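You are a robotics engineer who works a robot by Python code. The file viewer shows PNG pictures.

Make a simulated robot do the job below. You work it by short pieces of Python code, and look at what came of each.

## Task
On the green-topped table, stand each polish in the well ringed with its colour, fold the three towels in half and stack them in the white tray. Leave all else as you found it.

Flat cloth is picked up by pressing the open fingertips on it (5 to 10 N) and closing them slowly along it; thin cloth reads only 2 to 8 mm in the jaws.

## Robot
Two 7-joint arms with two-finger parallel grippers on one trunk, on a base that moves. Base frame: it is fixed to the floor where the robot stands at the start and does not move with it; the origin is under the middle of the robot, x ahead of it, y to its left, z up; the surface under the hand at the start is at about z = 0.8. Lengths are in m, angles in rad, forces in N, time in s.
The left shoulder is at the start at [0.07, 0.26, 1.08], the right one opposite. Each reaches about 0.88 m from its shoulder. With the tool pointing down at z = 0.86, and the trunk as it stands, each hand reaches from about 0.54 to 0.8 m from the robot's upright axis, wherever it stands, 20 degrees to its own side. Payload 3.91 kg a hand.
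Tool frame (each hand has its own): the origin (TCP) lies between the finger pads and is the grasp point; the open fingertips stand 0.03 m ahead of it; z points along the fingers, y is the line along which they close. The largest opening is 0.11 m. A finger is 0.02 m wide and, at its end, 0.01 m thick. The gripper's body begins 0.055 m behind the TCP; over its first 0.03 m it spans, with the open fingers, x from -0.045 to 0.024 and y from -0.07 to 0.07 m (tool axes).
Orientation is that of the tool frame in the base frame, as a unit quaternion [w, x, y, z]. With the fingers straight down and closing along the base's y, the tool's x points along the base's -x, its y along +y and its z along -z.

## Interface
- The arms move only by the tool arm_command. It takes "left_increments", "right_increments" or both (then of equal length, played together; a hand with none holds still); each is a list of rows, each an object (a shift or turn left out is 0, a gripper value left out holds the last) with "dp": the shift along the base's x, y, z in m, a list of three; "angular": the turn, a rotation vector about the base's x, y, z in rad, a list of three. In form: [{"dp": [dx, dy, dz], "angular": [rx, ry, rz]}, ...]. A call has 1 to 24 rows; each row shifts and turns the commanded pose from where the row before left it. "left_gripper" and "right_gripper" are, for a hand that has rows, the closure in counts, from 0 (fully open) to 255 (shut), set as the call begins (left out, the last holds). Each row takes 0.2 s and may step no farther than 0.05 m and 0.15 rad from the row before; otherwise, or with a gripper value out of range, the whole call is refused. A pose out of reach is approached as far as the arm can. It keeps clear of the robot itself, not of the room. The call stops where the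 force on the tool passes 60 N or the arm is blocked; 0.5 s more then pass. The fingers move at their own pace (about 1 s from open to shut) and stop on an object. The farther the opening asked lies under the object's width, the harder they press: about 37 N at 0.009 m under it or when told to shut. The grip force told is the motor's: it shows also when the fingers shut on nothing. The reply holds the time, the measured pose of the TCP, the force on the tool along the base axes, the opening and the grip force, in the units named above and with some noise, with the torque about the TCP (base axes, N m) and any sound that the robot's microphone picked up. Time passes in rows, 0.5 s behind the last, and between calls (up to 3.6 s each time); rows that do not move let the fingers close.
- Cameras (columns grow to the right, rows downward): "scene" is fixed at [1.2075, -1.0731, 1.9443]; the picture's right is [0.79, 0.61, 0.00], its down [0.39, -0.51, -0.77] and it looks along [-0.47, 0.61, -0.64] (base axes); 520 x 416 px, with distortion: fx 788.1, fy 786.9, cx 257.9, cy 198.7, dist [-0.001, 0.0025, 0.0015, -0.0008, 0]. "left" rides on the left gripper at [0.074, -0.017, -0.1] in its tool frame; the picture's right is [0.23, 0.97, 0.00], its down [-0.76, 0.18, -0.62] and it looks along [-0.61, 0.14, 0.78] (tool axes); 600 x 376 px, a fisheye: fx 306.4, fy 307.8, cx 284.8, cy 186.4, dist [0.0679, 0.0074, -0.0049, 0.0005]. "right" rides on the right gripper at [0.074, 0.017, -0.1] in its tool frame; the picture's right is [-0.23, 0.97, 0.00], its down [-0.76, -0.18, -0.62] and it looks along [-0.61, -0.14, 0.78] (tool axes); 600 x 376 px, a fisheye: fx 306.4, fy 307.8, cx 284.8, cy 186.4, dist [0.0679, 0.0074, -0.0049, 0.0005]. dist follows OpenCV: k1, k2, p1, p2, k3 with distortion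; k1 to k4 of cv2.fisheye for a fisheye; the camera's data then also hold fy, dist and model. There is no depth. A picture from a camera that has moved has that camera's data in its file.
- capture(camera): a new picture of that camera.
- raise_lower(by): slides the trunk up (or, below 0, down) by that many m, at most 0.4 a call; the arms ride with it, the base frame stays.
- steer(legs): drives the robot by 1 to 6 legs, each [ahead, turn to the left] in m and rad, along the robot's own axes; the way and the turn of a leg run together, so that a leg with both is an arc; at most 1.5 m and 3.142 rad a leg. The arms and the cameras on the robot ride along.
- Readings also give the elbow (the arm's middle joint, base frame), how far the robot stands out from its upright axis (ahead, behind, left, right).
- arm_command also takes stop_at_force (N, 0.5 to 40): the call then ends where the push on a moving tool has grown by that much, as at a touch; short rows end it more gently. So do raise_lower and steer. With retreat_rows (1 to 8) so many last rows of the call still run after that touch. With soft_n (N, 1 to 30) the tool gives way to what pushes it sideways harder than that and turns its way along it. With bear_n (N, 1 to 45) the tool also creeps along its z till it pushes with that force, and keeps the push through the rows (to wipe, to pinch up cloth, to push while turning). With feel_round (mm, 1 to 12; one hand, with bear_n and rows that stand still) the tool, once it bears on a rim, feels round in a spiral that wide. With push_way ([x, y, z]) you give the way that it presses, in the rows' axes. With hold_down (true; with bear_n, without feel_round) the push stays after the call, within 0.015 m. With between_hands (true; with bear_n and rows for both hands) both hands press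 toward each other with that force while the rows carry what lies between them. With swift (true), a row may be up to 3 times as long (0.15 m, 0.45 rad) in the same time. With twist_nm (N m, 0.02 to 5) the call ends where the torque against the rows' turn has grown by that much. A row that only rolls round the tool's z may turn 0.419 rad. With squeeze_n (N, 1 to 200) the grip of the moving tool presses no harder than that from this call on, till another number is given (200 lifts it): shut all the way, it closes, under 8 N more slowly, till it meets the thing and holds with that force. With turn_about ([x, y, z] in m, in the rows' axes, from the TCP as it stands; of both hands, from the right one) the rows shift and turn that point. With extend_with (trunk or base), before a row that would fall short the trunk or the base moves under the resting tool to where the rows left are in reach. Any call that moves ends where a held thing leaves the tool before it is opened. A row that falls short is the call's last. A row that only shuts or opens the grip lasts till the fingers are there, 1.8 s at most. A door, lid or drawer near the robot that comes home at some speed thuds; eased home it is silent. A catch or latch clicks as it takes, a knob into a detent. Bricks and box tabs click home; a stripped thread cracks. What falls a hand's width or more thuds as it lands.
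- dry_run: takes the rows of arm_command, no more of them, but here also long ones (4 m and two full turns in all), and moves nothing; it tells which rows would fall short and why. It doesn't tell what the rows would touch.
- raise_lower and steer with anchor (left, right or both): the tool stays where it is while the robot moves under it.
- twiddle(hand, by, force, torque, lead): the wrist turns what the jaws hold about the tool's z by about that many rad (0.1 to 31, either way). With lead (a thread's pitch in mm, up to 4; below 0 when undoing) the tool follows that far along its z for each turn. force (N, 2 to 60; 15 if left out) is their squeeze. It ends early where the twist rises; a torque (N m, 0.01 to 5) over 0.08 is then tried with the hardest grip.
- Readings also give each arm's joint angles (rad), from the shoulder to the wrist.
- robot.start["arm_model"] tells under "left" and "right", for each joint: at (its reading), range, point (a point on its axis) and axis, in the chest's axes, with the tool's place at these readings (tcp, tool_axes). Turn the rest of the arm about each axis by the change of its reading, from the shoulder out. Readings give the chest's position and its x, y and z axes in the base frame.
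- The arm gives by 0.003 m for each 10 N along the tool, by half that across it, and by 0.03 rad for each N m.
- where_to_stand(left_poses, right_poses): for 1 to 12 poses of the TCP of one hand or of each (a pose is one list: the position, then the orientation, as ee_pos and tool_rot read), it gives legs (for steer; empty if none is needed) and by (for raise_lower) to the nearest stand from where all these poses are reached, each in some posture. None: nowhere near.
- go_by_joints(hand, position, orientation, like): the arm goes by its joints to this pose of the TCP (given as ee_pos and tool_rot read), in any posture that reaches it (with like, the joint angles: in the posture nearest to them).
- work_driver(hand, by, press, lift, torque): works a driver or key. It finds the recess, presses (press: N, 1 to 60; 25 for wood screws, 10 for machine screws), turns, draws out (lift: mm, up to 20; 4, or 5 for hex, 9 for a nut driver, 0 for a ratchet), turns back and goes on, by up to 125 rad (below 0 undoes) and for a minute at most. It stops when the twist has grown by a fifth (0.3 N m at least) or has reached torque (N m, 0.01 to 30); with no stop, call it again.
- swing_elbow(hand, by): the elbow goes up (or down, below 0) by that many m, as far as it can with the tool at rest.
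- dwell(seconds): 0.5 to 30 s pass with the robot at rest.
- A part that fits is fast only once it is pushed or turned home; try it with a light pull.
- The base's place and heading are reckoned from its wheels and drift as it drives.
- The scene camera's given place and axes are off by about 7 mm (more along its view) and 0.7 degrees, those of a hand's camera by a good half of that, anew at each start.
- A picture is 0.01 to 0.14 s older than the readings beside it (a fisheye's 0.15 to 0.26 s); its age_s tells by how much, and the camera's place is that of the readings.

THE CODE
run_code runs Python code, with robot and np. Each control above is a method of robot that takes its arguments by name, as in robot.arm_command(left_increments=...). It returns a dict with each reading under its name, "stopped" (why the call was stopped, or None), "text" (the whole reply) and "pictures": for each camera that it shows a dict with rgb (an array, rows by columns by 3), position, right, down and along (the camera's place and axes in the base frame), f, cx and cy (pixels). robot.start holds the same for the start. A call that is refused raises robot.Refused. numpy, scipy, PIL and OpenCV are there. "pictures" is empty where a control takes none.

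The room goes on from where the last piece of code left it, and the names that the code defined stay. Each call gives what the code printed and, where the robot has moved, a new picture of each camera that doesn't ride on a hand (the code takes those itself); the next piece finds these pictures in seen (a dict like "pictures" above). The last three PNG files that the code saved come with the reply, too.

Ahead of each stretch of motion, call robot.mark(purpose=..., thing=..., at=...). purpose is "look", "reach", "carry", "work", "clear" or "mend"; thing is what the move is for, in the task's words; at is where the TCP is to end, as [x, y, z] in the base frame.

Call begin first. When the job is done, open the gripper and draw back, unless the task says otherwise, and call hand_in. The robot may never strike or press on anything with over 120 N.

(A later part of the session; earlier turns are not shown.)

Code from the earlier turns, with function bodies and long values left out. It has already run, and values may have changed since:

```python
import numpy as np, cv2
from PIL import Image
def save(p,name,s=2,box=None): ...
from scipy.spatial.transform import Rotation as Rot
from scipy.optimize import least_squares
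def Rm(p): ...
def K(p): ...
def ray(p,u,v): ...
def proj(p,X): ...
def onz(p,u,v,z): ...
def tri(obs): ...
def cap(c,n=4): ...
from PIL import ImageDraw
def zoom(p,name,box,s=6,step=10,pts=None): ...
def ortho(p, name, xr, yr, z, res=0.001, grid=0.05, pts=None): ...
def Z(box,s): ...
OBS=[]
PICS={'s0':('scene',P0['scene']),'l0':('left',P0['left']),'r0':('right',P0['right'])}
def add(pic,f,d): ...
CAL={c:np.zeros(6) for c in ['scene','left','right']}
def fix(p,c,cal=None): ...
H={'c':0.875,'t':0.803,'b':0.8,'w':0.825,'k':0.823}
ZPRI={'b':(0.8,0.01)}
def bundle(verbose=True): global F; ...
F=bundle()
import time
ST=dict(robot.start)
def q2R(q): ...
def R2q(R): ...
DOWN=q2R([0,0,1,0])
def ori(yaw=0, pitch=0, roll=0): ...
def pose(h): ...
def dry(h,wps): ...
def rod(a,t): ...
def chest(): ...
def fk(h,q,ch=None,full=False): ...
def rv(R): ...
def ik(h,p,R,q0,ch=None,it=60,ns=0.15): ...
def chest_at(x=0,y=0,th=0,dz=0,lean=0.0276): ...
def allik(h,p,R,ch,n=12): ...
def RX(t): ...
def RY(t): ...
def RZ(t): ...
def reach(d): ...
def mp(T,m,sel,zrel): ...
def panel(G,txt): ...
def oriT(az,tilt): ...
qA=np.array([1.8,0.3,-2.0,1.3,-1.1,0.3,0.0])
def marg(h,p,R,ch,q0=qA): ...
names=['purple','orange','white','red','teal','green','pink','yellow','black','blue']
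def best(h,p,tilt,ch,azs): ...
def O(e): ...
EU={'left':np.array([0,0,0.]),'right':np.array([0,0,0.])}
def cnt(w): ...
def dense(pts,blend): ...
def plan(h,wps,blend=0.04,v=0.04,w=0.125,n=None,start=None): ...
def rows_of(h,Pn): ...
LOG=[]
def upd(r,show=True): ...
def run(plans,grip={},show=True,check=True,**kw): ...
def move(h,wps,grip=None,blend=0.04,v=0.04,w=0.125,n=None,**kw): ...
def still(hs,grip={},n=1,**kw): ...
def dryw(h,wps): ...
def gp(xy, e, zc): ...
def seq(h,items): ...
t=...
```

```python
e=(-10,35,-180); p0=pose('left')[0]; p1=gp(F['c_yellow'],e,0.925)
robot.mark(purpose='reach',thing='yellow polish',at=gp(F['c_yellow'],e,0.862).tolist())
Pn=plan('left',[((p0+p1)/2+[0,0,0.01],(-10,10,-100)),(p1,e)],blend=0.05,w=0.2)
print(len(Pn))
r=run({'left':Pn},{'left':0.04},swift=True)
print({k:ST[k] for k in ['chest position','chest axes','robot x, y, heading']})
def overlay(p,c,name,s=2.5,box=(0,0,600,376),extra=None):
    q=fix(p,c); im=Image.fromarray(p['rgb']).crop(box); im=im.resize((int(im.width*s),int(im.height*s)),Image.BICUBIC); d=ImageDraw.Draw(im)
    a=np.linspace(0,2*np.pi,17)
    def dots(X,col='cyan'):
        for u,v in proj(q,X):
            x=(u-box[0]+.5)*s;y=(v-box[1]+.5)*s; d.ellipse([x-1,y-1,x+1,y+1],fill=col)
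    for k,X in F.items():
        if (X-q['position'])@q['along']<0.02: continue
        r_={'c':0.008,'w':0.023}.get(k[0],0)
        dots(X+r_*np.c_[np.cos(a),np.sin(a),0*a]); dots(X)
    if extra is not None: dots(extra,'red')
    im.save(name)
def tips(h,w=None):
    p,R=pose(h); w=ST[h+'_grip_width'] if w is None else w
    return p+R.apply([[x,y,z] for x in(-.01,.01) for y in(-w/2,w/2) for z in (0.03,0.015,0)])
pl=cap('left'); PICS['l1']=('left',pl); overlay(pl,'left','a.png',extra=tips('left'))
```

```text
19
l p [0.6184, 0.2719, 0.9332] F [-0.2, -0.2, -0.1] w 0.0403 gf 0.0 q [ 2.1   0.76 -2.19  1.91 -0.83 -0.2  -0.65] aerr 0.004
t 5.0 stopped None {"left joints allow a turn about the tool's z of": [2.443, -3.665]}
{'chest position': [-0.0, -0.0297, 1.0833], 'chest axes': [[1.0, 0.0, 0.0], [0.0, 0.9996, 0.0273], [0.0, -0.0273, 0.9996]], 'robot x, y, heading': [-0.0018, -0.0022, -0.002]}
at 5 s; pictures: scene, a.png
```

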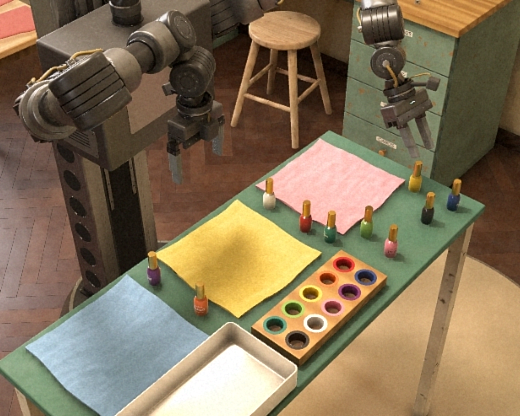

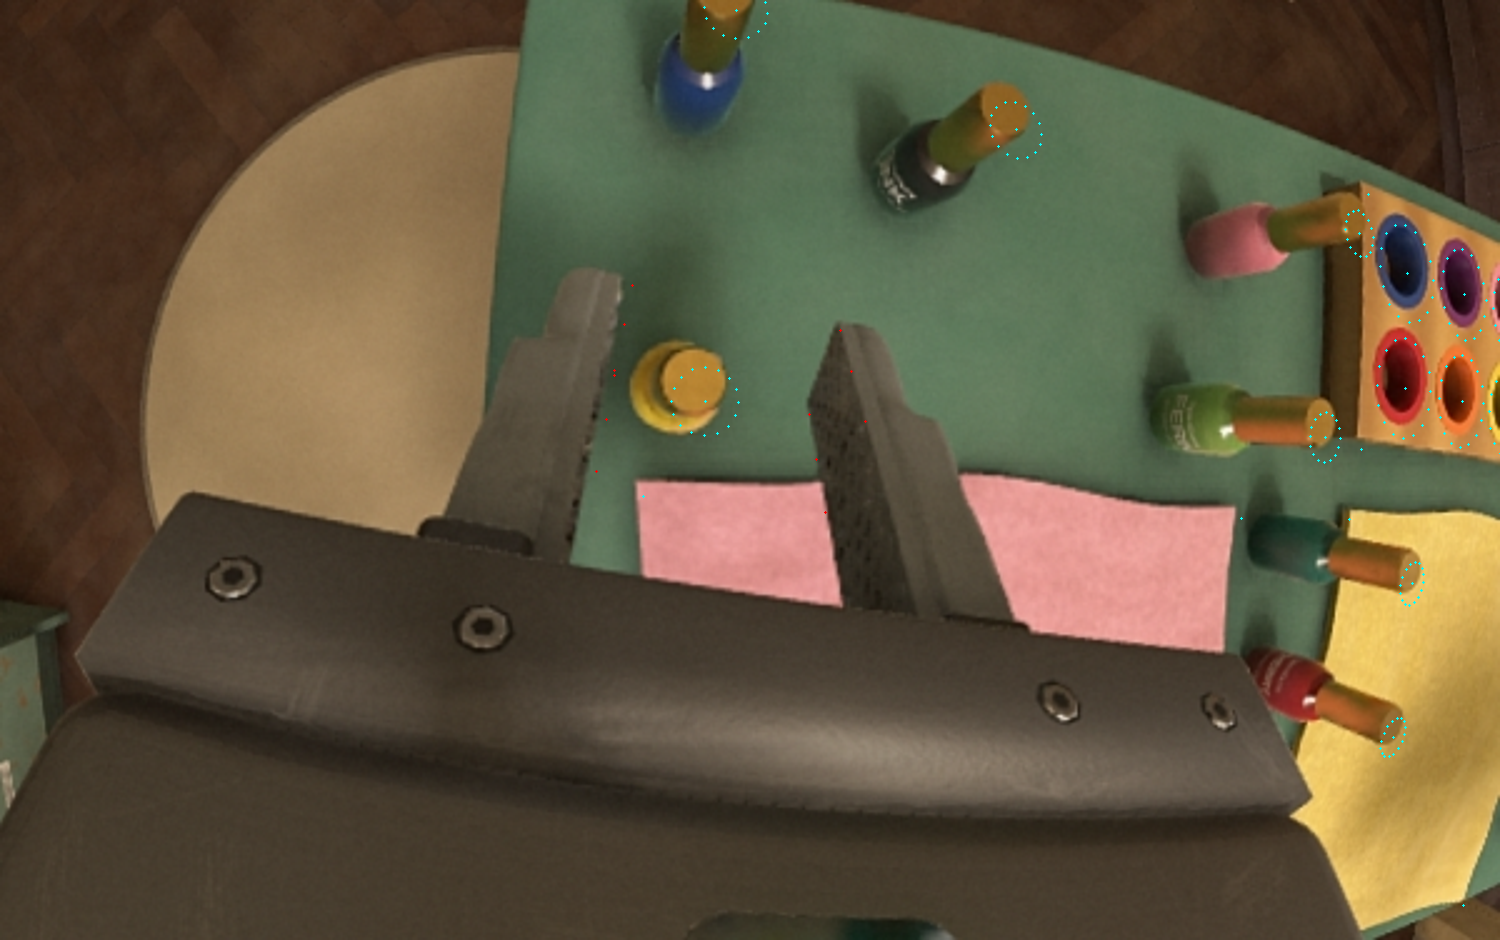

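```python
zoom(pl,'a.png',(220,0,440,220),6); zoom(pl,'b.png',(440,50,600,376),5)
```

```text
at 5 s; pictures: a.png, b.png
```

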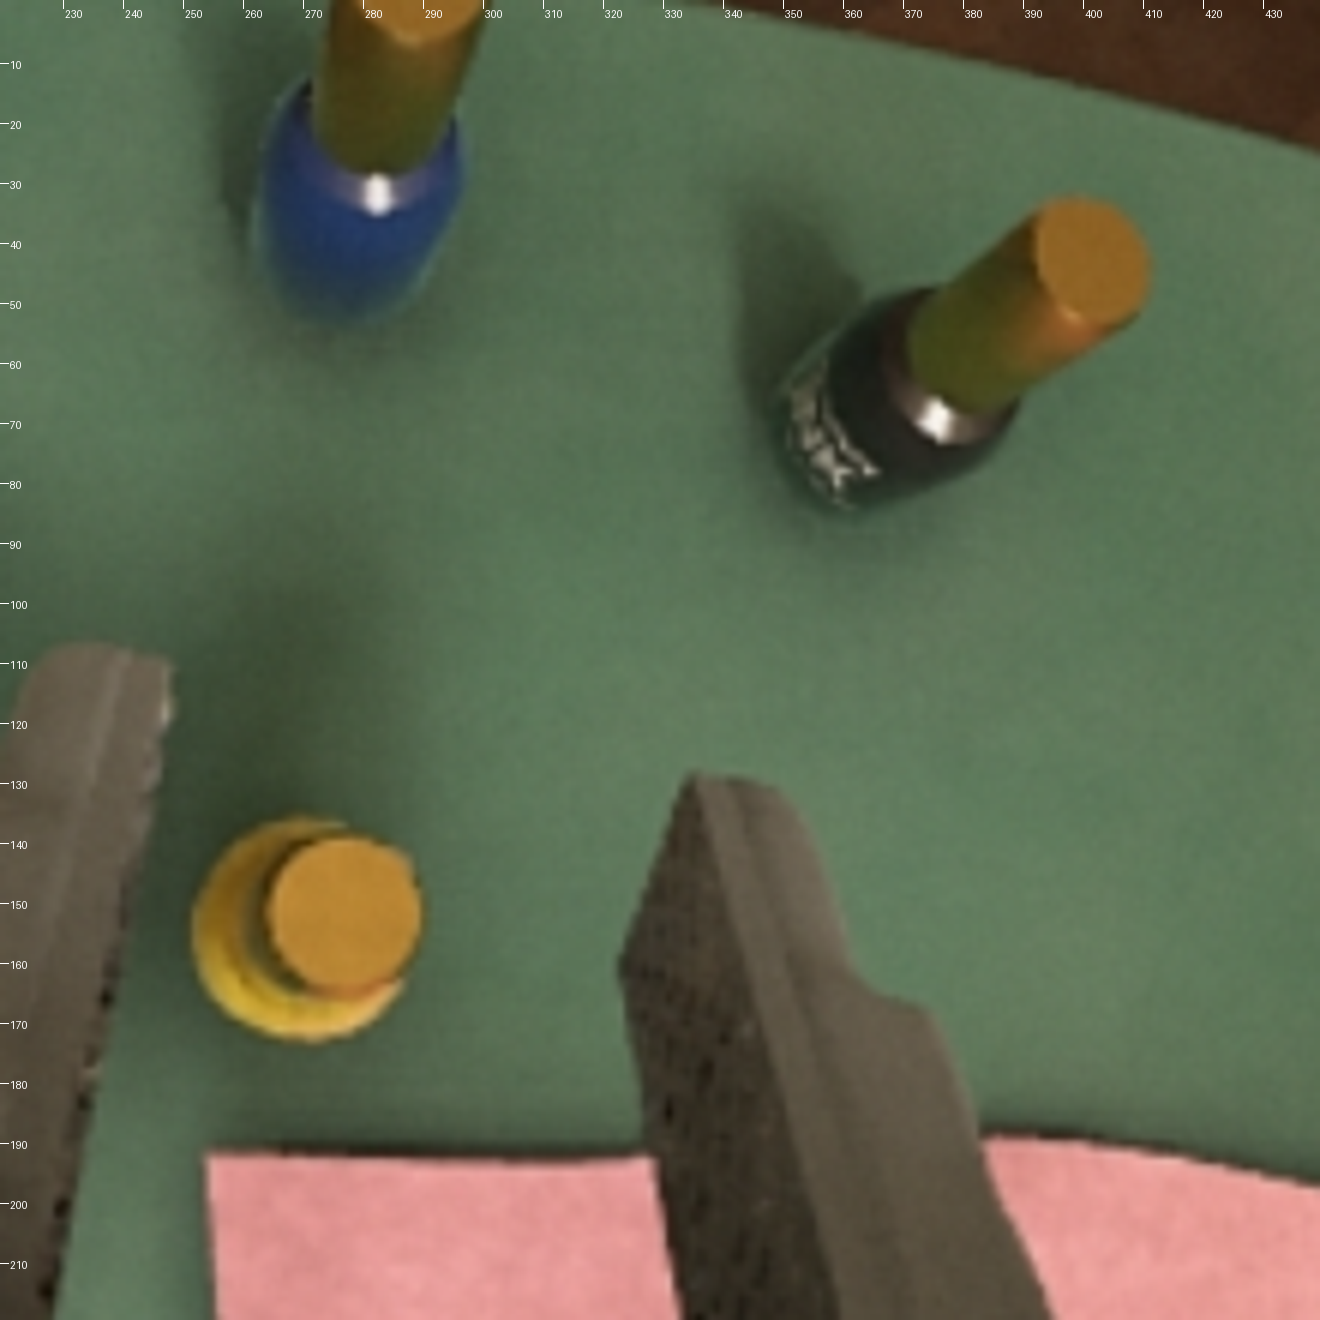

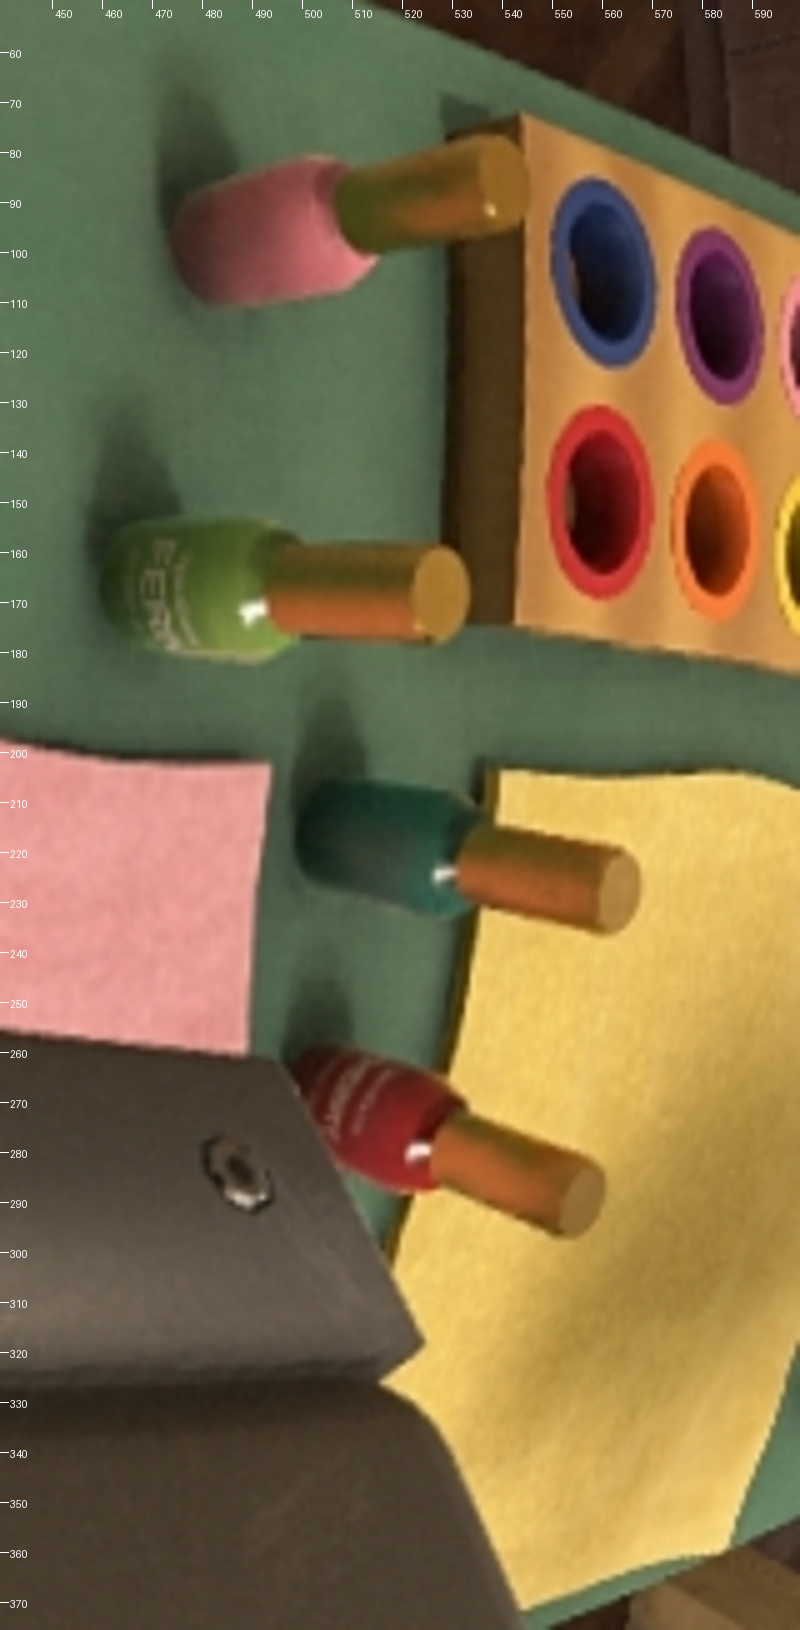

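```python
add('l1',Z((220,0),6),dict(c_yellow=(345,913),c_black=(1092,260),t_pFL=(205,1154)))
add('l1',Z((440,50),5),dict(c_pink=(504,184),c_green=(441,594),c_teal=(619,890),c_red=(582,1195),t_pFR=(272,765),t_yFL=(499,769),t_yNR=(727,1551),k_FL=(521,113),k_NL=(514,624),w_blue=(605,272),w_red=(602,502),w_purple=(721,316),w_orange=(716,529)))
PE={}
def bundle(verbose=True):
    global F
    names=sorted({o[1] for o in OBS}); cams=['scene','left','right']; hs=sorted(H)
    byp={k:[o for o in OBS if o[0]==k] for k in PICS}; byp={k:v for k,v in byp.items() if v}
    hp=[k for k in byp if PICS[k][0]!='scene']
    x0=[CAL[c] for c in cams]+[[H[h] for h in hs]]
    for n in names:
        o=[o for o in OBS if o[1]==n][0]; c,p=PICS[o[0]]
        x0.append(F[n][:2] if n in F else onz(fix(p,c),o[2],o[3],H[n[0]])[:2])
    n0=18+len(hs); n1=n0+2*len(names); x0=np.concatenate(x0+[PE.get(k,np.zeros(6)) for k in hp])
    def un(x):
        hh=dict(zip(hs,x[18:n0]))
        return {c:x[6*i:6*i+6] for i,c in enumerate(cams)},hh,{n:np.r_[x[n0+2*i:n0+2*i+2],hh[n[0]]] for i,n in enumerate(names)},{k:x[n1+6*i:n1+6*i+6] for i,k in enumerate(hp)}
    def res(x,det=False):
        cal,hh,pts,pe=un(x); r=[];D=[]
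        for k,os in byp.items():
            c,p=PICS[k]; e=proj(fix(p,c,cal[c]+pe.get(k,0)),[pts[o[1]] for o in os])-np.array([o[2:4] for o in os])
            w=np.array([1/(0.8 if o[1][0] in 'tb' else 0.4) for o in os])
            r.append((e*w[:,None]).ravel())
            if det: D+=[(k,o[1],ee.round(1)) for o,ee in zip(os,e)]
        r.append(cal['scene']/np.array([.005,.005,.008,.008,.008,.008]))
        for c in cams[1:]: r.append(cal[c]/np.array([.003,.003,.004,.005,.005,.005]))
        for k in hp: r.append(pe[k]/np.array([.0005]*3+[.0015]*3))
        for h,(m,s) in ZPRI.items(): r.append([(hh[h]-m)/s])
        r.append([(hh['t']-hh['b']-0.004)/0.003])
        return D if det else np.concatenate(r)
    s=least_squares(res,x0,loss='soft_l1',f_scale=2,x_scale=0.01,max_nfev=30)
    cal,hh,F,pe=un(s.x); CAL.update(cal); H.update(hh); PE.update(pe)
    if verbose:
        print('cost %.1f'%s.cost,{k:round(float(v),4) for k,v in hh.items()})
        for c in cams: print(c,(cal[c]*1000).round(1))
        print('pe',{k:(v*1000).round(1).tolist() for k,v in list(pe.items())[-3:]})
        print([d for d in res(s.x,True) if np.abs(d[2]).max()>0.9])
    return F
F=bundle()
def showF(t='cw'): print({k:(v[:2]*1000).round(1).tolist() for k,v in F.items() if k[0] in t})
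showF()
print((proj(fix(pl,'left'),tips('left')[[0,3,6,9]])+.5-[220,0])*6)
```

```text
cost 13.4 {'b': 0.7957, 'c': 0.8748, 'k': 0.8209, 't': 0.8048, 'w': 0.821}
scene [ 0.7  2.7 -6.1  3.9 -0.3 -7.8]
left [-1.4  1.4  2.7 -2.7  2.3 -0.2]
right [ 2.9  0.6 -3.5 -1.5  1.3  4.8]
pe {'l0': [-0.1, -0.1, 0.1, -0.2, 0.2, -0.5], 'r0': [0.1, 0.0, -0.1, -0.1, 0.1, 0.4], 'l1': [0.0, 0.1, -0.1, -0.0, 0.0, 0.4]}
[('s0', 'b_FL', array([ 0.1, -1. ]))]
{'c_black': [705.3, 188.1], 'c_blue': [729.1, 264.9], 'c_green': [624.9, 66.3], 'c_orange': [491.0, -320.3], 'c_pink': [695.4, 46.8], 'c_purple': [363.7, -317.7], 'c_red': [512.0, 0.3], 'c_teal': [572.4, 5.0], 'c_white': [402.6, 11.5], 'c_yellow': [629.2, 270.7], 'w_black': [690.1, -280.4], 'w_blue': [703.0, -64.2], 'w_green': [639.2, -223.2], 'w_orange': [645.9, -115.1], 'w_pink': [696.5, -172.6], 'w_purple': [699.7, -118.4], 'w_red': [649.0, -61.0], 'w_teal': [636.3, -277.1], 'w_white': [693.6, -226.3], 'w_yellow': [642.2, -169.2]}
[[144.557 875.076]
 [613.851 968.454]
 [185.689 656.127]
 [687.791 764.655]]
at 5 s; pictures: none, as the robot has not moved
```

```python
ZC=0.861
HOLD={}
def grasp(h,n,e,xy=None):
    xy=F['c_'+n] if xy is None else xy
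    p1=gp(xy,e,ZC)
    move(h,[(gp(xy,e,0.90),e),(p1,e)],blend=0.01,v=0.022)
    still([h],{h:0},n=2,squeeze_n=20)
    p,R=pose(h); HOLD[h]=(n,R.inv().apply(np.r_[xy[:2],H['c']]-p),R.inv().apply([0,0,1]))
    print(HOLD[h])
grasp('left','yellow',(-10,35,-180))
pl=cap('left'); overlay(pl,'left','a.png',s=4,box=(150,30,450,280))
```

```text
l p [0.6212, 0.2715, 0.8725] F [-0.3, -0.2, 0.0] w 0.0403 gf 0.1 q [ 1.94  0.77 -2.15  1.88 -0.78 -0.31 -0.71] aerr 0.003
t 6.4 stopped None {"left joints allow a turn about the tool's z of": [2.443, -3.665]}
l p [0.6216, 0.2716, 0.8737] F [-0.8, -0.3, 2.2] w 0.0166 gf 18.0 q [ 1.94  0.77 -2.15  1.88 -0.78 -0.3  -0.71] aerr 0.006
t 8.3 stopped None {'left_mean force': [-0.24, -0.35, 0.58], 'right_mean force': [-0.05, -0.28, 0.19], "left joints allow a turn about the tool's z of": [2.443, -3.665]}
('yellow', array([ 0.007, -0.   ,  0.003]), array([ 0.57 , -0.004, -0.821]))
at 8 s; pictures: scene, a.png
```

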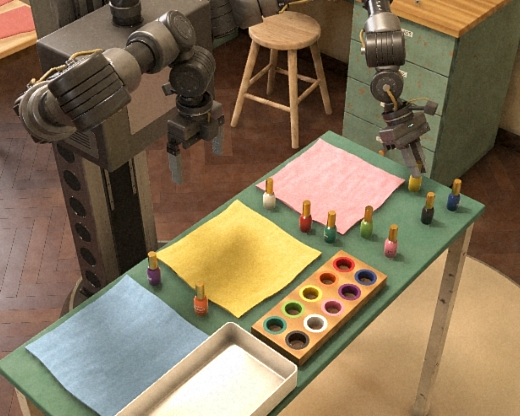

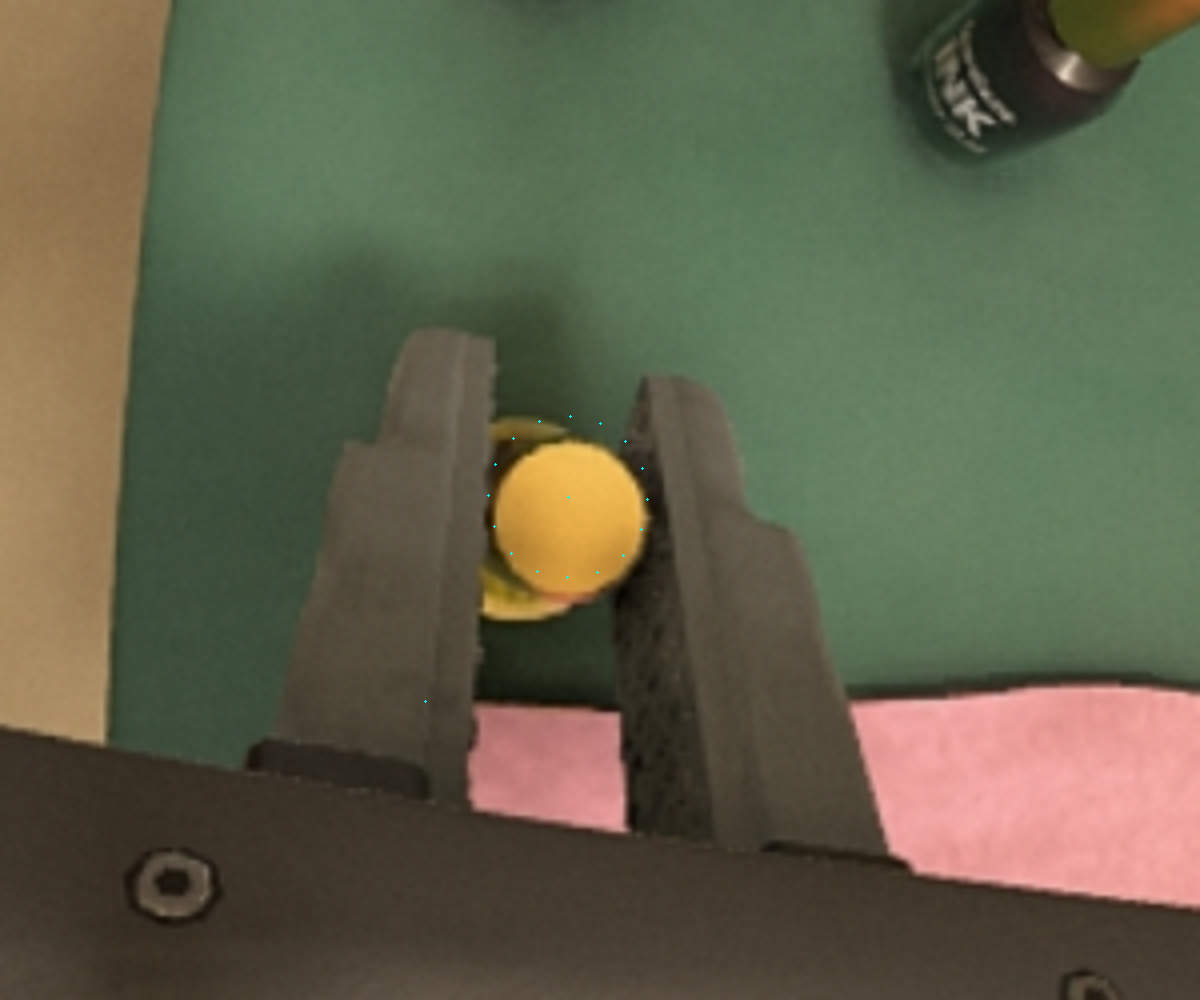

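```python
q=fix(pl,'left'); z=Z((150,30),4)
print(onz(q,*z(571,519),H['c'])*1000,onz(q,*z(524,519),0.828)*1000,F['c_yellow']*1000,q['position'])
a=np.linspace(0,2*np.pi,25); circ=np.c_[np.cos(a),np.sin(a),0*a]
c=onz(q,*z(571,519),H['c'])
overlay(pl,'left','a.png',s=8,box=(230,90,360,220),extra=np.vstack([c+0.0078*circ,np.r_[c[:2],0.826]+0.014*circ,tips('left')]))
```

```text
[627.02  270.453 874.775] [627.431 269.711 828.   ] [629.181 270.694 874.775] [0.626 0.289 0.996]
at 8 s; pictures: a.png
```

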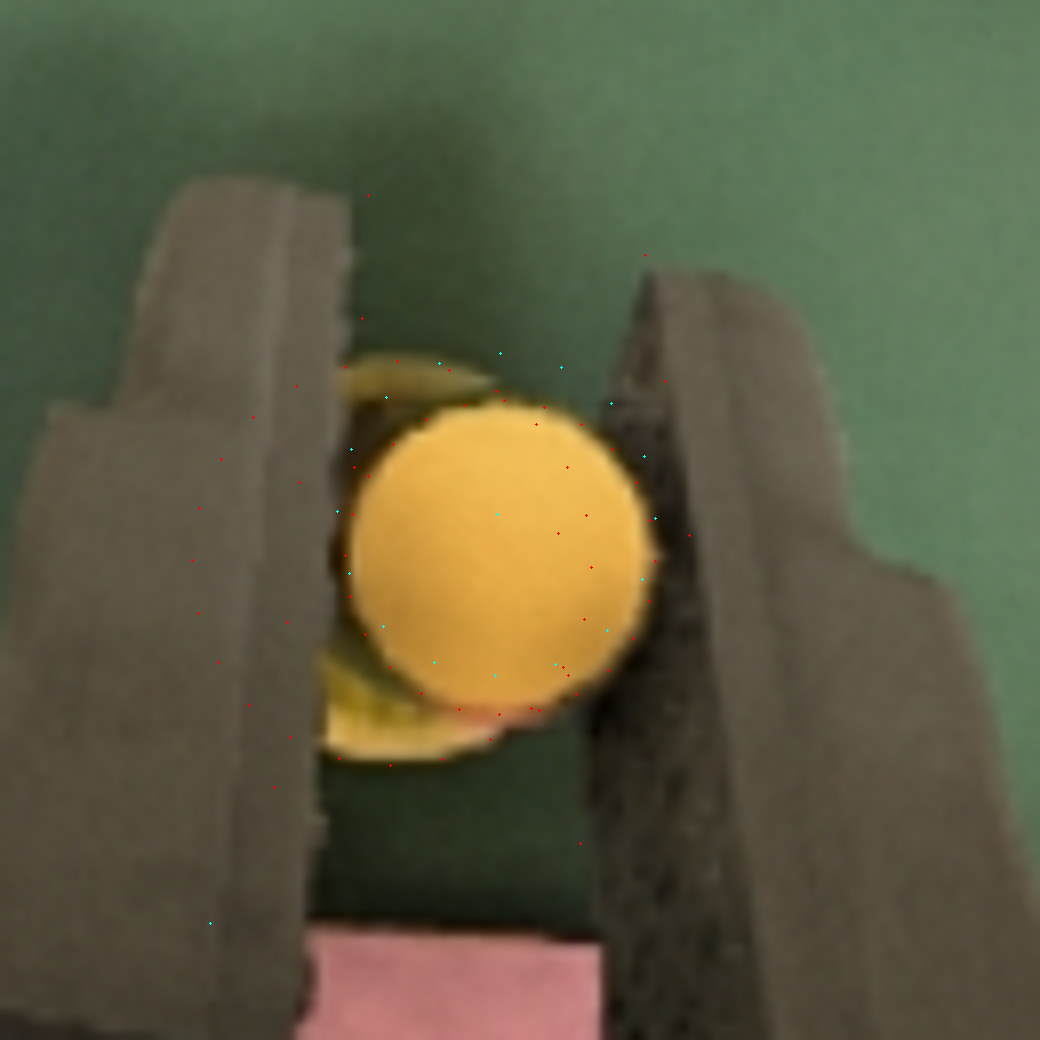

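```python
def sethold(h,n,X):
    p,R=pose(h); HOLD[h]=(n,R.inv().apply(X-p),np.array([0,0,1.]))
def hp(h,xy,e,lift): return np.r_[xy[0],xy[1],H['c']+lift]-O(e).apply(HOLD[h][1])
sethold('left','yellow',np.r_[0.6272,0.2702,H['c']])
def carry(h,e2,lift=0.105,hov=0.037,via=None):
    n=HOLD[h][0]; w=F['w_'+n]; p=pose(h)[0]; e1=tuple(EU[h])
    robot.mark(purpose='carry',thing=n+' polish',at=hp(h,w,e2,0.004).tolist())
    wp=[(p+[0,0,lift],e1)]+(via or [])+[(hp(h,w,e2,lift),e2),(hp(h,w,e2,hov),e2)]
    move(h,wp,blend=[0.05]*(len(wp)-2)+[0.04],v=0.04)
carry('left',(-52,35,-180))
pl=cap('left'); PICS['l2']=('left',pl)
def heldpts(h):
    p,R=pose(h); c=p+R.apply(HOLD[h][1]); return np.vstack([c+0.0078*circ,c-[0,0,0.049]+0.014*circ])
overlay(pl,'left','a.png',extra=heldpts('left'))
```

```text
l p [0.6394, -0.165, 0.9096] F [0.0, -0.2, -0.7] w 0.0166 gf 18.4 q [ 1.86 -0.11 -1.98  1.22 -0.67  0.11 -0.97] aerr 0.005
t 12.5 stopped None {"left joints allow a turn about the tool's z of": [2.443, -5.061]}
at 13 s; pictures: scene, a.png
```

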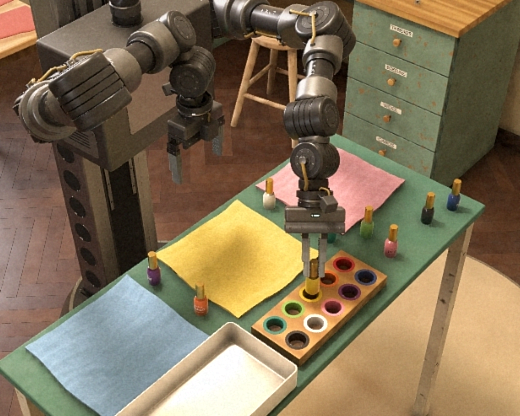

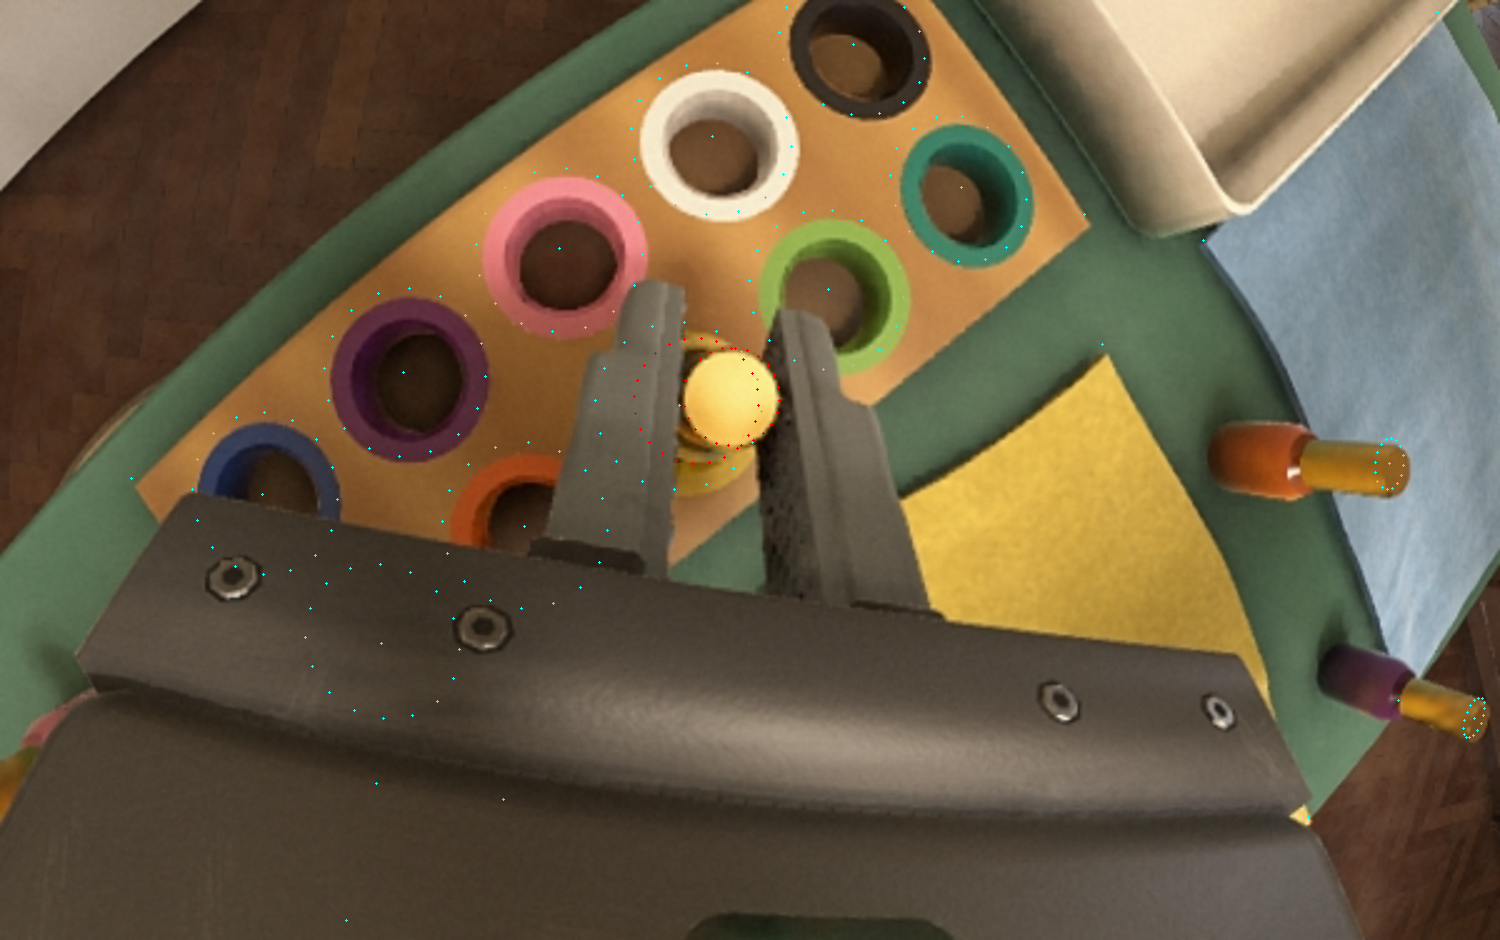

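```python
from scipy.ndimage import map_coordinates, gaussian_filter1d
def samp(q,X):
    uv=proj(q,X); ok=(uv[:,0]>1)&(uv[:,0]<q['rgb'].shape[1]-2)&(uv[:,1]>1)&(uv[:,1]<q['rgb'].shape[0]-2)
    return np.stack([map_coordinates(q['rgb'][...,k].astype(float),[uv[:,1],uv[:,0]],order=1,mode='nearest') for k in range(3)],1),ok
def circfit(q,c,r0,dr=0.0045,tol=0.0005,rfix=None,thr=4):
    an=np.linspace(0,2*np.pi,72,endpoint=False); rs=np.arange(r0-dr,r0+dr,0.0001); pts=[]
    for t in an:
        X=c+np.outer(rs,[np.cos(t),np.sin(t),0]); v,ok=samp(q,X)
        if not ok.all(): continue
        g=np.linalg.norm(gaussian_filter1d(v,4,axis=0,order=1,mode='nearest'),axis=1)*10
        pk=[i for i in range(3,len(g)-3) if g[i]>=g[i-1] and g[i]>g[i+1] and g[i]>thr and g[i]>0.35*g.max()]
        for i in pk: pts.append(X[i,:2])
    if len(pts)<10: return None
    pts=np.array(pts); bestn=(0,)
    gx=np.arange(-dr,dr,0.0003)
    for r in ([rfix] if rfix else np.arange(r0-0.0012,r0+0.0013,0.0003)):
        GX,GY=np.meshgrid(c[0]+gx,c[1]+gx); dd=np.abs(np.hypot(GX.ravel()[:,None]-pts[:,0],GY.ravel()[:,None]-pts[:,1])-r)
        sc_=np.clip(1-(dd/tol)**2,0,1).sum(1); i=sc_.argmax()
        if sc_[i]>bestn[0]: bestn=(sc_[i],GX.ravel()[i],GY.ravel()[i],r)
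    x=np.array(bestn[1:]); inl=np.abs(np.hypot(*(pts-x[:2]).T)-x[2])<tol
    if inl.sum()<6: return None
    s=least_squares(lambda x:np.r_[np.hypot(*(pts[inl]-x[:2]).T)-x[2],(x[2]-(rfix or r0))*(5 if rfix else 0.3)],x)
    return np.r_[s.x[:2],c[2]],s.x[2],int(inl.sum())
def rings(p,c,key=None,nmin=42,show=True):
    q=fix(p,c); out={}
    for n in names:
        r=circfit(q,F['w_'+n],0.023)
        if r and r[2]>=nmin:
            out[n]=r
            if key: OBS.append((key,'w_'+n)+tuple(proj(q,r[0])[0]))
    if show: print({n:(((r[0]-F['w_'+n])[:2]*1000).round(1).tolist(),round(r[1]*1000,1),r[2]) for n,r in out.items()})
    return out
o=rings(pl,'left')
for i in range(3):
    r=robot.capture(camera='left'); p=r['pictures']['left']; print(r.get('t'),p['position']*1000,p['age_s']); o=rings(p,'left')
print(pl['position']*1000)
zoom(pl,'a.png',(380,0,600,340),4)
```

```text
{'purple': ([-2.6, 0.4], np.float64(22.6), 72), 'white': ([-3.1, -0.5], np.float64(22.8), 72), 'teal': ([-3.4, -0.6], np.float64(22.6), 72), 'green': ([-3.1, -0.3], np.float64(22.7), 52), 'pink': ([-2.7, 0.3], np.float64(22.7), 65), 'black': ([-3.0, -0.7], np.float64(22.6), 49), 'blue': ([-2.6, 0.6], np.float64(22.6), 42)}
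None [ 654.3 -155.5 1034.4] 0.206
{'purple': ([-2.6, 0.4], np.float64(22.6), 72), 'white': ([-3.1, -0.5], np.float64(22.8), 71), 'teal': ([-3.4, -0.6], np.float64(22.6), 72), 'green': ([-3.1, -0.3], np.float64(22.7), 49), 'pink': ([-2.7, 0.3], np.float64(22.7), 65), 'black': ([-3.0, -0.7], np.float64(22.6), 49), 'blue': ([-2.5, 0.5], np.float64(22.4), 49)}
None [ 654.3 -155.5 1034.4] 0.206
{'purple': ([-2.6, 0.4], np.float64(22.6), 72), 'orange': ([-2.4, 0.5], np.float64(22.0), 42), 'white': ([-3.1, -0.5], np.float64(22.8), 72), 'teal': ([-3.4, -0.6], np.float64(22.6), 72), 'green': ([-3.0, -0.4], np.float64(22.6), 52), 'pink': ([-2.7, 0.3], np.float64(22.7), 67), 'black': ([-3.0, -0.7], np.float64(22.6), 49), 'blue': ([-2.6, 0.6], np.float64(22.6), 46)}
None [ 654.3 -155.5 1034.4] 0.206
{'purple': ([-2.6, 0.4], np.float64(22.6), 72), 'orange': ([-3.6, 0.6], np.float64(23.0), 46), 'white': ([-3.1, -0.5], np.float64(22.8), 72), 'teal': ([-3.4, -0.6], np.float64(22.6), 72), 'green': ([-3.1, -0.3], np.float64(22.7), 53), 'pink': ([-2.7, 0.3], np.float64(22.7), 65), 'black': ([-2.9, -0.7], np.float64(22.6), 49), 'blue': ([-2.7, 0.7], np.float64(22.7), 54)}
[ 654.3 -155.5 1034.4]
at 13 s; pictures: a.png
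```

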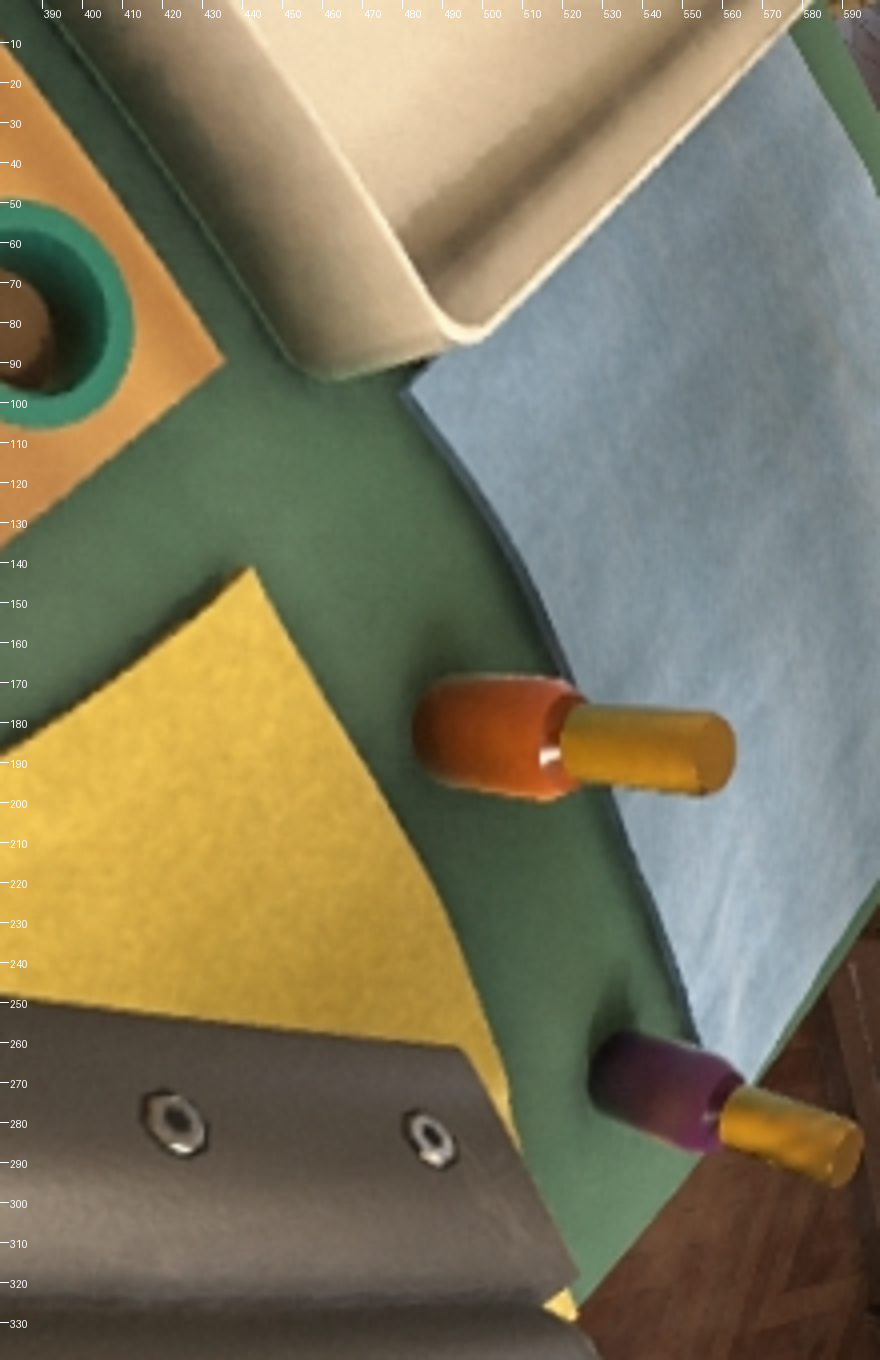

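```python
import inspect
LOOSE={'l1':8}
def bundle(verbose=True):
    global F
    names=sorted({o[1] for o in OBS}); cams=['scene','left','right']; hs=sorted(H)
    byp={k:[o for o in OBS if o[0]==k] for k in PICS}; byp={k:v for k,v in byp.items() if v}
    hp=[k for k in byp if PICS[k][0]!='scene']
    x0=[CAL[c] for c in cams]+[[H[h] for h in hs]]
    for n in names:
        o=[o for o in OBS if o[1]==n][0]; c,p=PICS[o[0]]
        x0.append(F[n][:2] if n in F else onz(fix(p,c),o[2],o[3],H[n[0]])[:2])
    n0=18+len(hs); n1=n0+2*len(names); x0=np.concatenate(x0+[PE.get(k,np.zeros(6)) for k in hp])
    def un(x):
        hh=dict(zip(hs,x[18:n0]))
        return {c:x[6*i:6*i+6] for i,c in enumerate(cams)},hh,{n:np.r_[x[n0+2*i:n0+2*i+2],hh[n[0]]] for i,n in enumerate(names)},{k:x[n1+6*i:n1+6*i+6] for i,k in enumerate(hp)}
    def res(x,det=False):
        cal,hh,pts,pe=un(x); r=[];D=[]
        for k,os in byp.items():
            c,p=PICS[k]; e=proj(fix(p,c,cal[c]+pe.get(k,0)),[pts[o[1]] for o in os])-np.array([o[2:4] for o in os])
            w=np.array([1/(0.8 if o[1][0] in 'tb' else 0.4) for o in os])
            r.append((e*w[:,None]).ravel())
            if det: D+=[(k,o[1],ee.round(1)) for o,ee in zip(os,e)]
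        r.append(cal['scene']/np.array([.005,.005,.008,.008,.008,.008]))
        for c in cams[1:]: r.append(cal[c]/np.array([.003,.003,.004,.005,.005,.005]))
        for k in hp: r.append(pe[k]/np.array([.0005]*3+[.0015]*3)/LOOSE.get(k,1))
        for h,(m,s) in ZPRI.items(): r.append([(hh[h]-m)/s])
        r.append([(hh['t']-hh['b']-0.004)/0.003])
        return D if det else np.concatenate(r)
    s=least_squares(res,x0,loss='soft_l1',f_scale=2,x_scale=0.01,max_nfev=30)
    cal,hh,F,pe=un(s.x); CAL.update(cal); H.update(hh); PE.update(pe)
    if verbose:
        print('cost %.1f'%s.cost,{k:round(float(v),4) for k,v in hh.items()})
        print({c:(cal[c]*1000).round(1).tolist() for c in cams})
        print('pe',{k:(v*1000).round(1).tolist() for k,v in list(pe.items())[-3:]})
        print([d for d in res(s.x,True) if np.abs(d[2]).max()>0.9])
    return F
o=rings(pl,'left','l2',nmin=48)
add('l2',Z((380,0),4),dict(c_orange=(716,752),c_purple=(845,1156),t_yFR=(252,565),t_bFL=(408,391),k_NR=(226,361)))
F=bundle(); showF()
def capnow(p,h):
    q=fix(p,h); P_,R=pose(h); c=P_+R.apply(HOLD[h][1]); r=circfit(q,c,0.0077,dr=0.004,tol=0.0003); return r,c
r,c=capnow(pl,'left'); print(r[0]*1000,r[1:],c*1000)
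o=rings(pl,'left')
```

```text
{'purple': ([-2.6, 0.4], np.float64(22.6), 72), 'white': ([-3.1, -0.5], np.float64(22.8), 72), 'teal': ([-3.4, -0.6], np.float64(22.6), 72), 'green': ([-3.1, -0.3], np.float64(22.7), 52), 'pink': ([-2.7, 0.3], np.float64(22.7), 65), 'black': ([-3.0, -0.7], np.float64(22.6), 49)}
cost 16.9 {'b': 0.7969, 'c': 0.876, 'k': 0.822, 't': 0.8059, 'w': 0.8223}
{'scene': [-0.5, 0.7, -1.0, 3.4, 0.0, -8.0], 'left': [-2.3, 0.6, 2.8, -2.0, 1.7, -0.6], 'right': [2.6, 1.0, -3.8, -1.2, 1.6, 4.5]}
pe {'r0': [0.1, 0.0, -0.1, -0.1, 0.1, 0.4], 'l1': [2.6, 2.3, -0.4, -0.7, 0.0, 0.8], 'l2': [-0.1, -0.0, 0.1, 0.1, 0.1, 0.1]}
[]
{'c_black': [703.6, 187.0], 'c_blue': [727.3, 263.3], 'c_green': [623.6, 65.8], 'c_orange': [490.1, -320.1], 'c_pink': [693.8, 46.4], 'c_purple': [363.5, -317.3], 'c_red': [511.2, 0.0], 'c_teal': [571.4, 4.7], 'c_white': [402.1, 10.8], 'c_yellow': [627.9, 269.2], 'w_black': [688.4, -279.9], 'w_blue': [701.4, -64.3], 'w_green': [637.7, -222.8], 'w_orange': [644.5, -115.0], 'w_pink': [694.9, -172.2], 'w_purple': [698.1, -118.1], 'w_red': [647.6, -61.1], 'w_teal': [634.5, -276.6], 'w_white': [691.7, -226.1], 'w_yellow': [640.7, -169.0]}
[ 643.721 -169.345  910.719] (np.float64(0.007575722095633679), 62) [ 642.613 -169.785  910.719]
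{'purple': ([0.0, 0.1], np.float64(22.4), 72), 'white': ([-0.0, -0.1], np.float64(22.6), 72), 'teal': ([-0.1, -0.1], np.float64(22.4), 72), 'green': ([-0.0, -0.0], np.float64(22.5), 62), 'pink': ([-0.0, 0.0], np.float64(22.6), 65), 'black': ([-0.0, -0.1], np.float64(22.4), 50)}
at 13 s; pictures: none, as the robot has not moved
```

```python
ZG={'left':0.8737}
def insert(h,capxy,down=0.0):
    n=HOLD[h][0]; p=pose(h)[0]; e=tuple(EU[h]); d=F['w_'+n][:2]-capxy[:2]; t=np.r_[p[:2]+d,ZG[h]+down]
    Pn=plan(h,[(np.r_[t[:2],p[2]-0.006],e),(t,e)],blend=0.003,v=0.006)
    r=run({h:Pn},stop_at_force=4); print('lift at end',round(pose(h)[0][2]-ZG[h],4)); return r
insert('left',r[0])
pl=cap('left',2); save(pl,'a.png')
```

```text
l p [0.6358, -0.1643, 0.8803] F [0.6, -0.6, -0.8] w 0.0164 gf 18.4 q [ 1.82 -0.12 -2.    1.23 -0.65  0.08 -0.98] aerr 0.003
t 14.8 stopped stopped in row 8 (left hand): the force on the tool changed by as much as was asked; the commanded pose now lies on the row's line, as far along as the tool got {"left joints allow a turn about the tool's z of": [2.443, -5.061], 'stopped in row 8 (left hand)': "the force on the tool changed by as much as was asked; the commanded pose now lies on the row's line, as far along as the tool got"}
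lift at end 0.0066
at 15 s; pictures: scene, a.png
```

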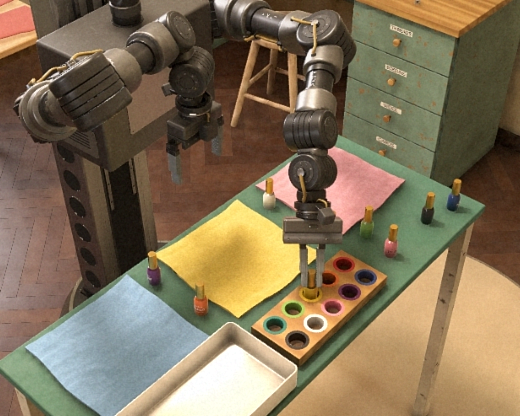

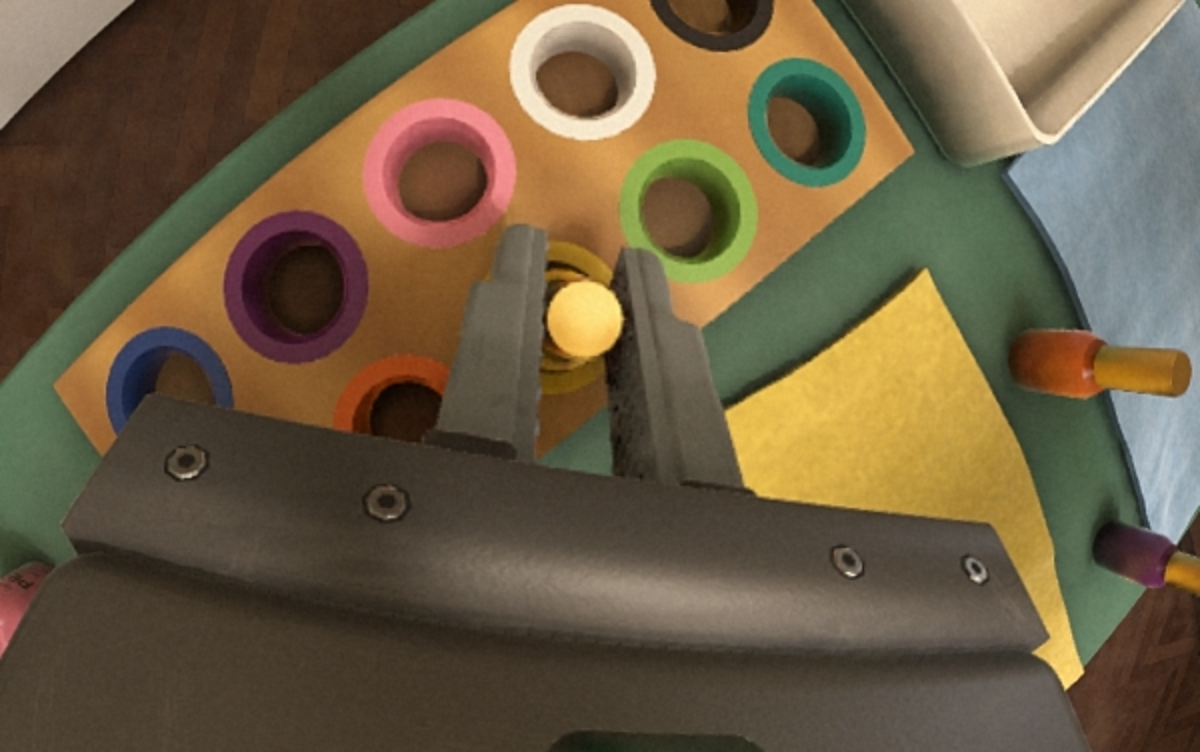

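```python
def settle(Pn,k=1): return np.vstack([Pn]+[Pn[-1:]]*k)
def release(h):
    n=HOLD[h][0]; p=pose(h)[0]
    robot.mark(purpose='clear',thing=n+' polish',at=(p+[0,0,0.06]).tolist())
    still([h],{h:0.038},n=1)
def goto(h,n,e,up=0.065,via=None,hov=0.915,**kw):
    p=pose(h)[0]; e0=tuple(EU[h]); t=gp(F['c_'+n],e,hov)
    robot.mark(purpose='reach',thing=n+' polish',at=gp(F['c_'+n],e,ZC).tolist())
    top=max(p[2]+up,t[2]+0.02)
    wp=([(np.r_[p[:2],top],e0)] if up else [])+(via or [])+[(np.r_[t[:2],top if up else t[2]+0.02],e),(t,e)]
    Pn=settle(plan(h,wp,blend=[0.03]*(len(wp)-2)+[0.03],v=0.04))
    return run({h:Pn},{h:0.04},**kw)
def lookcap(h,n,name='a.png'):
    p=cap(h,3); q=fix(p,h); r=circfit(q,F['c_'+n],0.0076,dr=0.0045,tol=0.0003)
    print(n,'cap fit',((r[0]-F['c_'+n])*1000).round(1),round(r[1]*1000,2),r[2])
    overlay(p,h,name,s=2,extra=r[0]+r[1]*circ); return p,r[0]
release('left')
goto('left','blue',(-20,35,-180))
pl,xy=lookcap('left','blue')
```

```text
l p [0.6364, -0.1637, 0.8803] F [-0.1, -0.3, -0.3] w 0.0384 gf 0.1 q [ 1.82 -0.12 -2.    1.23 -0.65  0.07 -0.98] aerr 0.004
t 15.3 stopped None {'left_mean force': [-0.04, -0.31, -0.29], 'right_mean force': [-0.33, -0.04, 0.15], "left joints allow a turn about the tool's z of": [2.443, -5.061]}
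l p [0.7205, 0.2644, 0.9261] F [-0.3, -0.4, -0.1] w 0.0384 gf 0.2 q [ 1.94  0.63 -2.12  1.42 -0.72  0.07 -1.04] aerr 0.005
t 19.3 stopped None {"left joints allow a turn about the tool's z of": [2.094, -4.363]}
blue cap fit [3.  0.6 0. ] 7.52 56
at 19 s; pictures: scene, a.png
```

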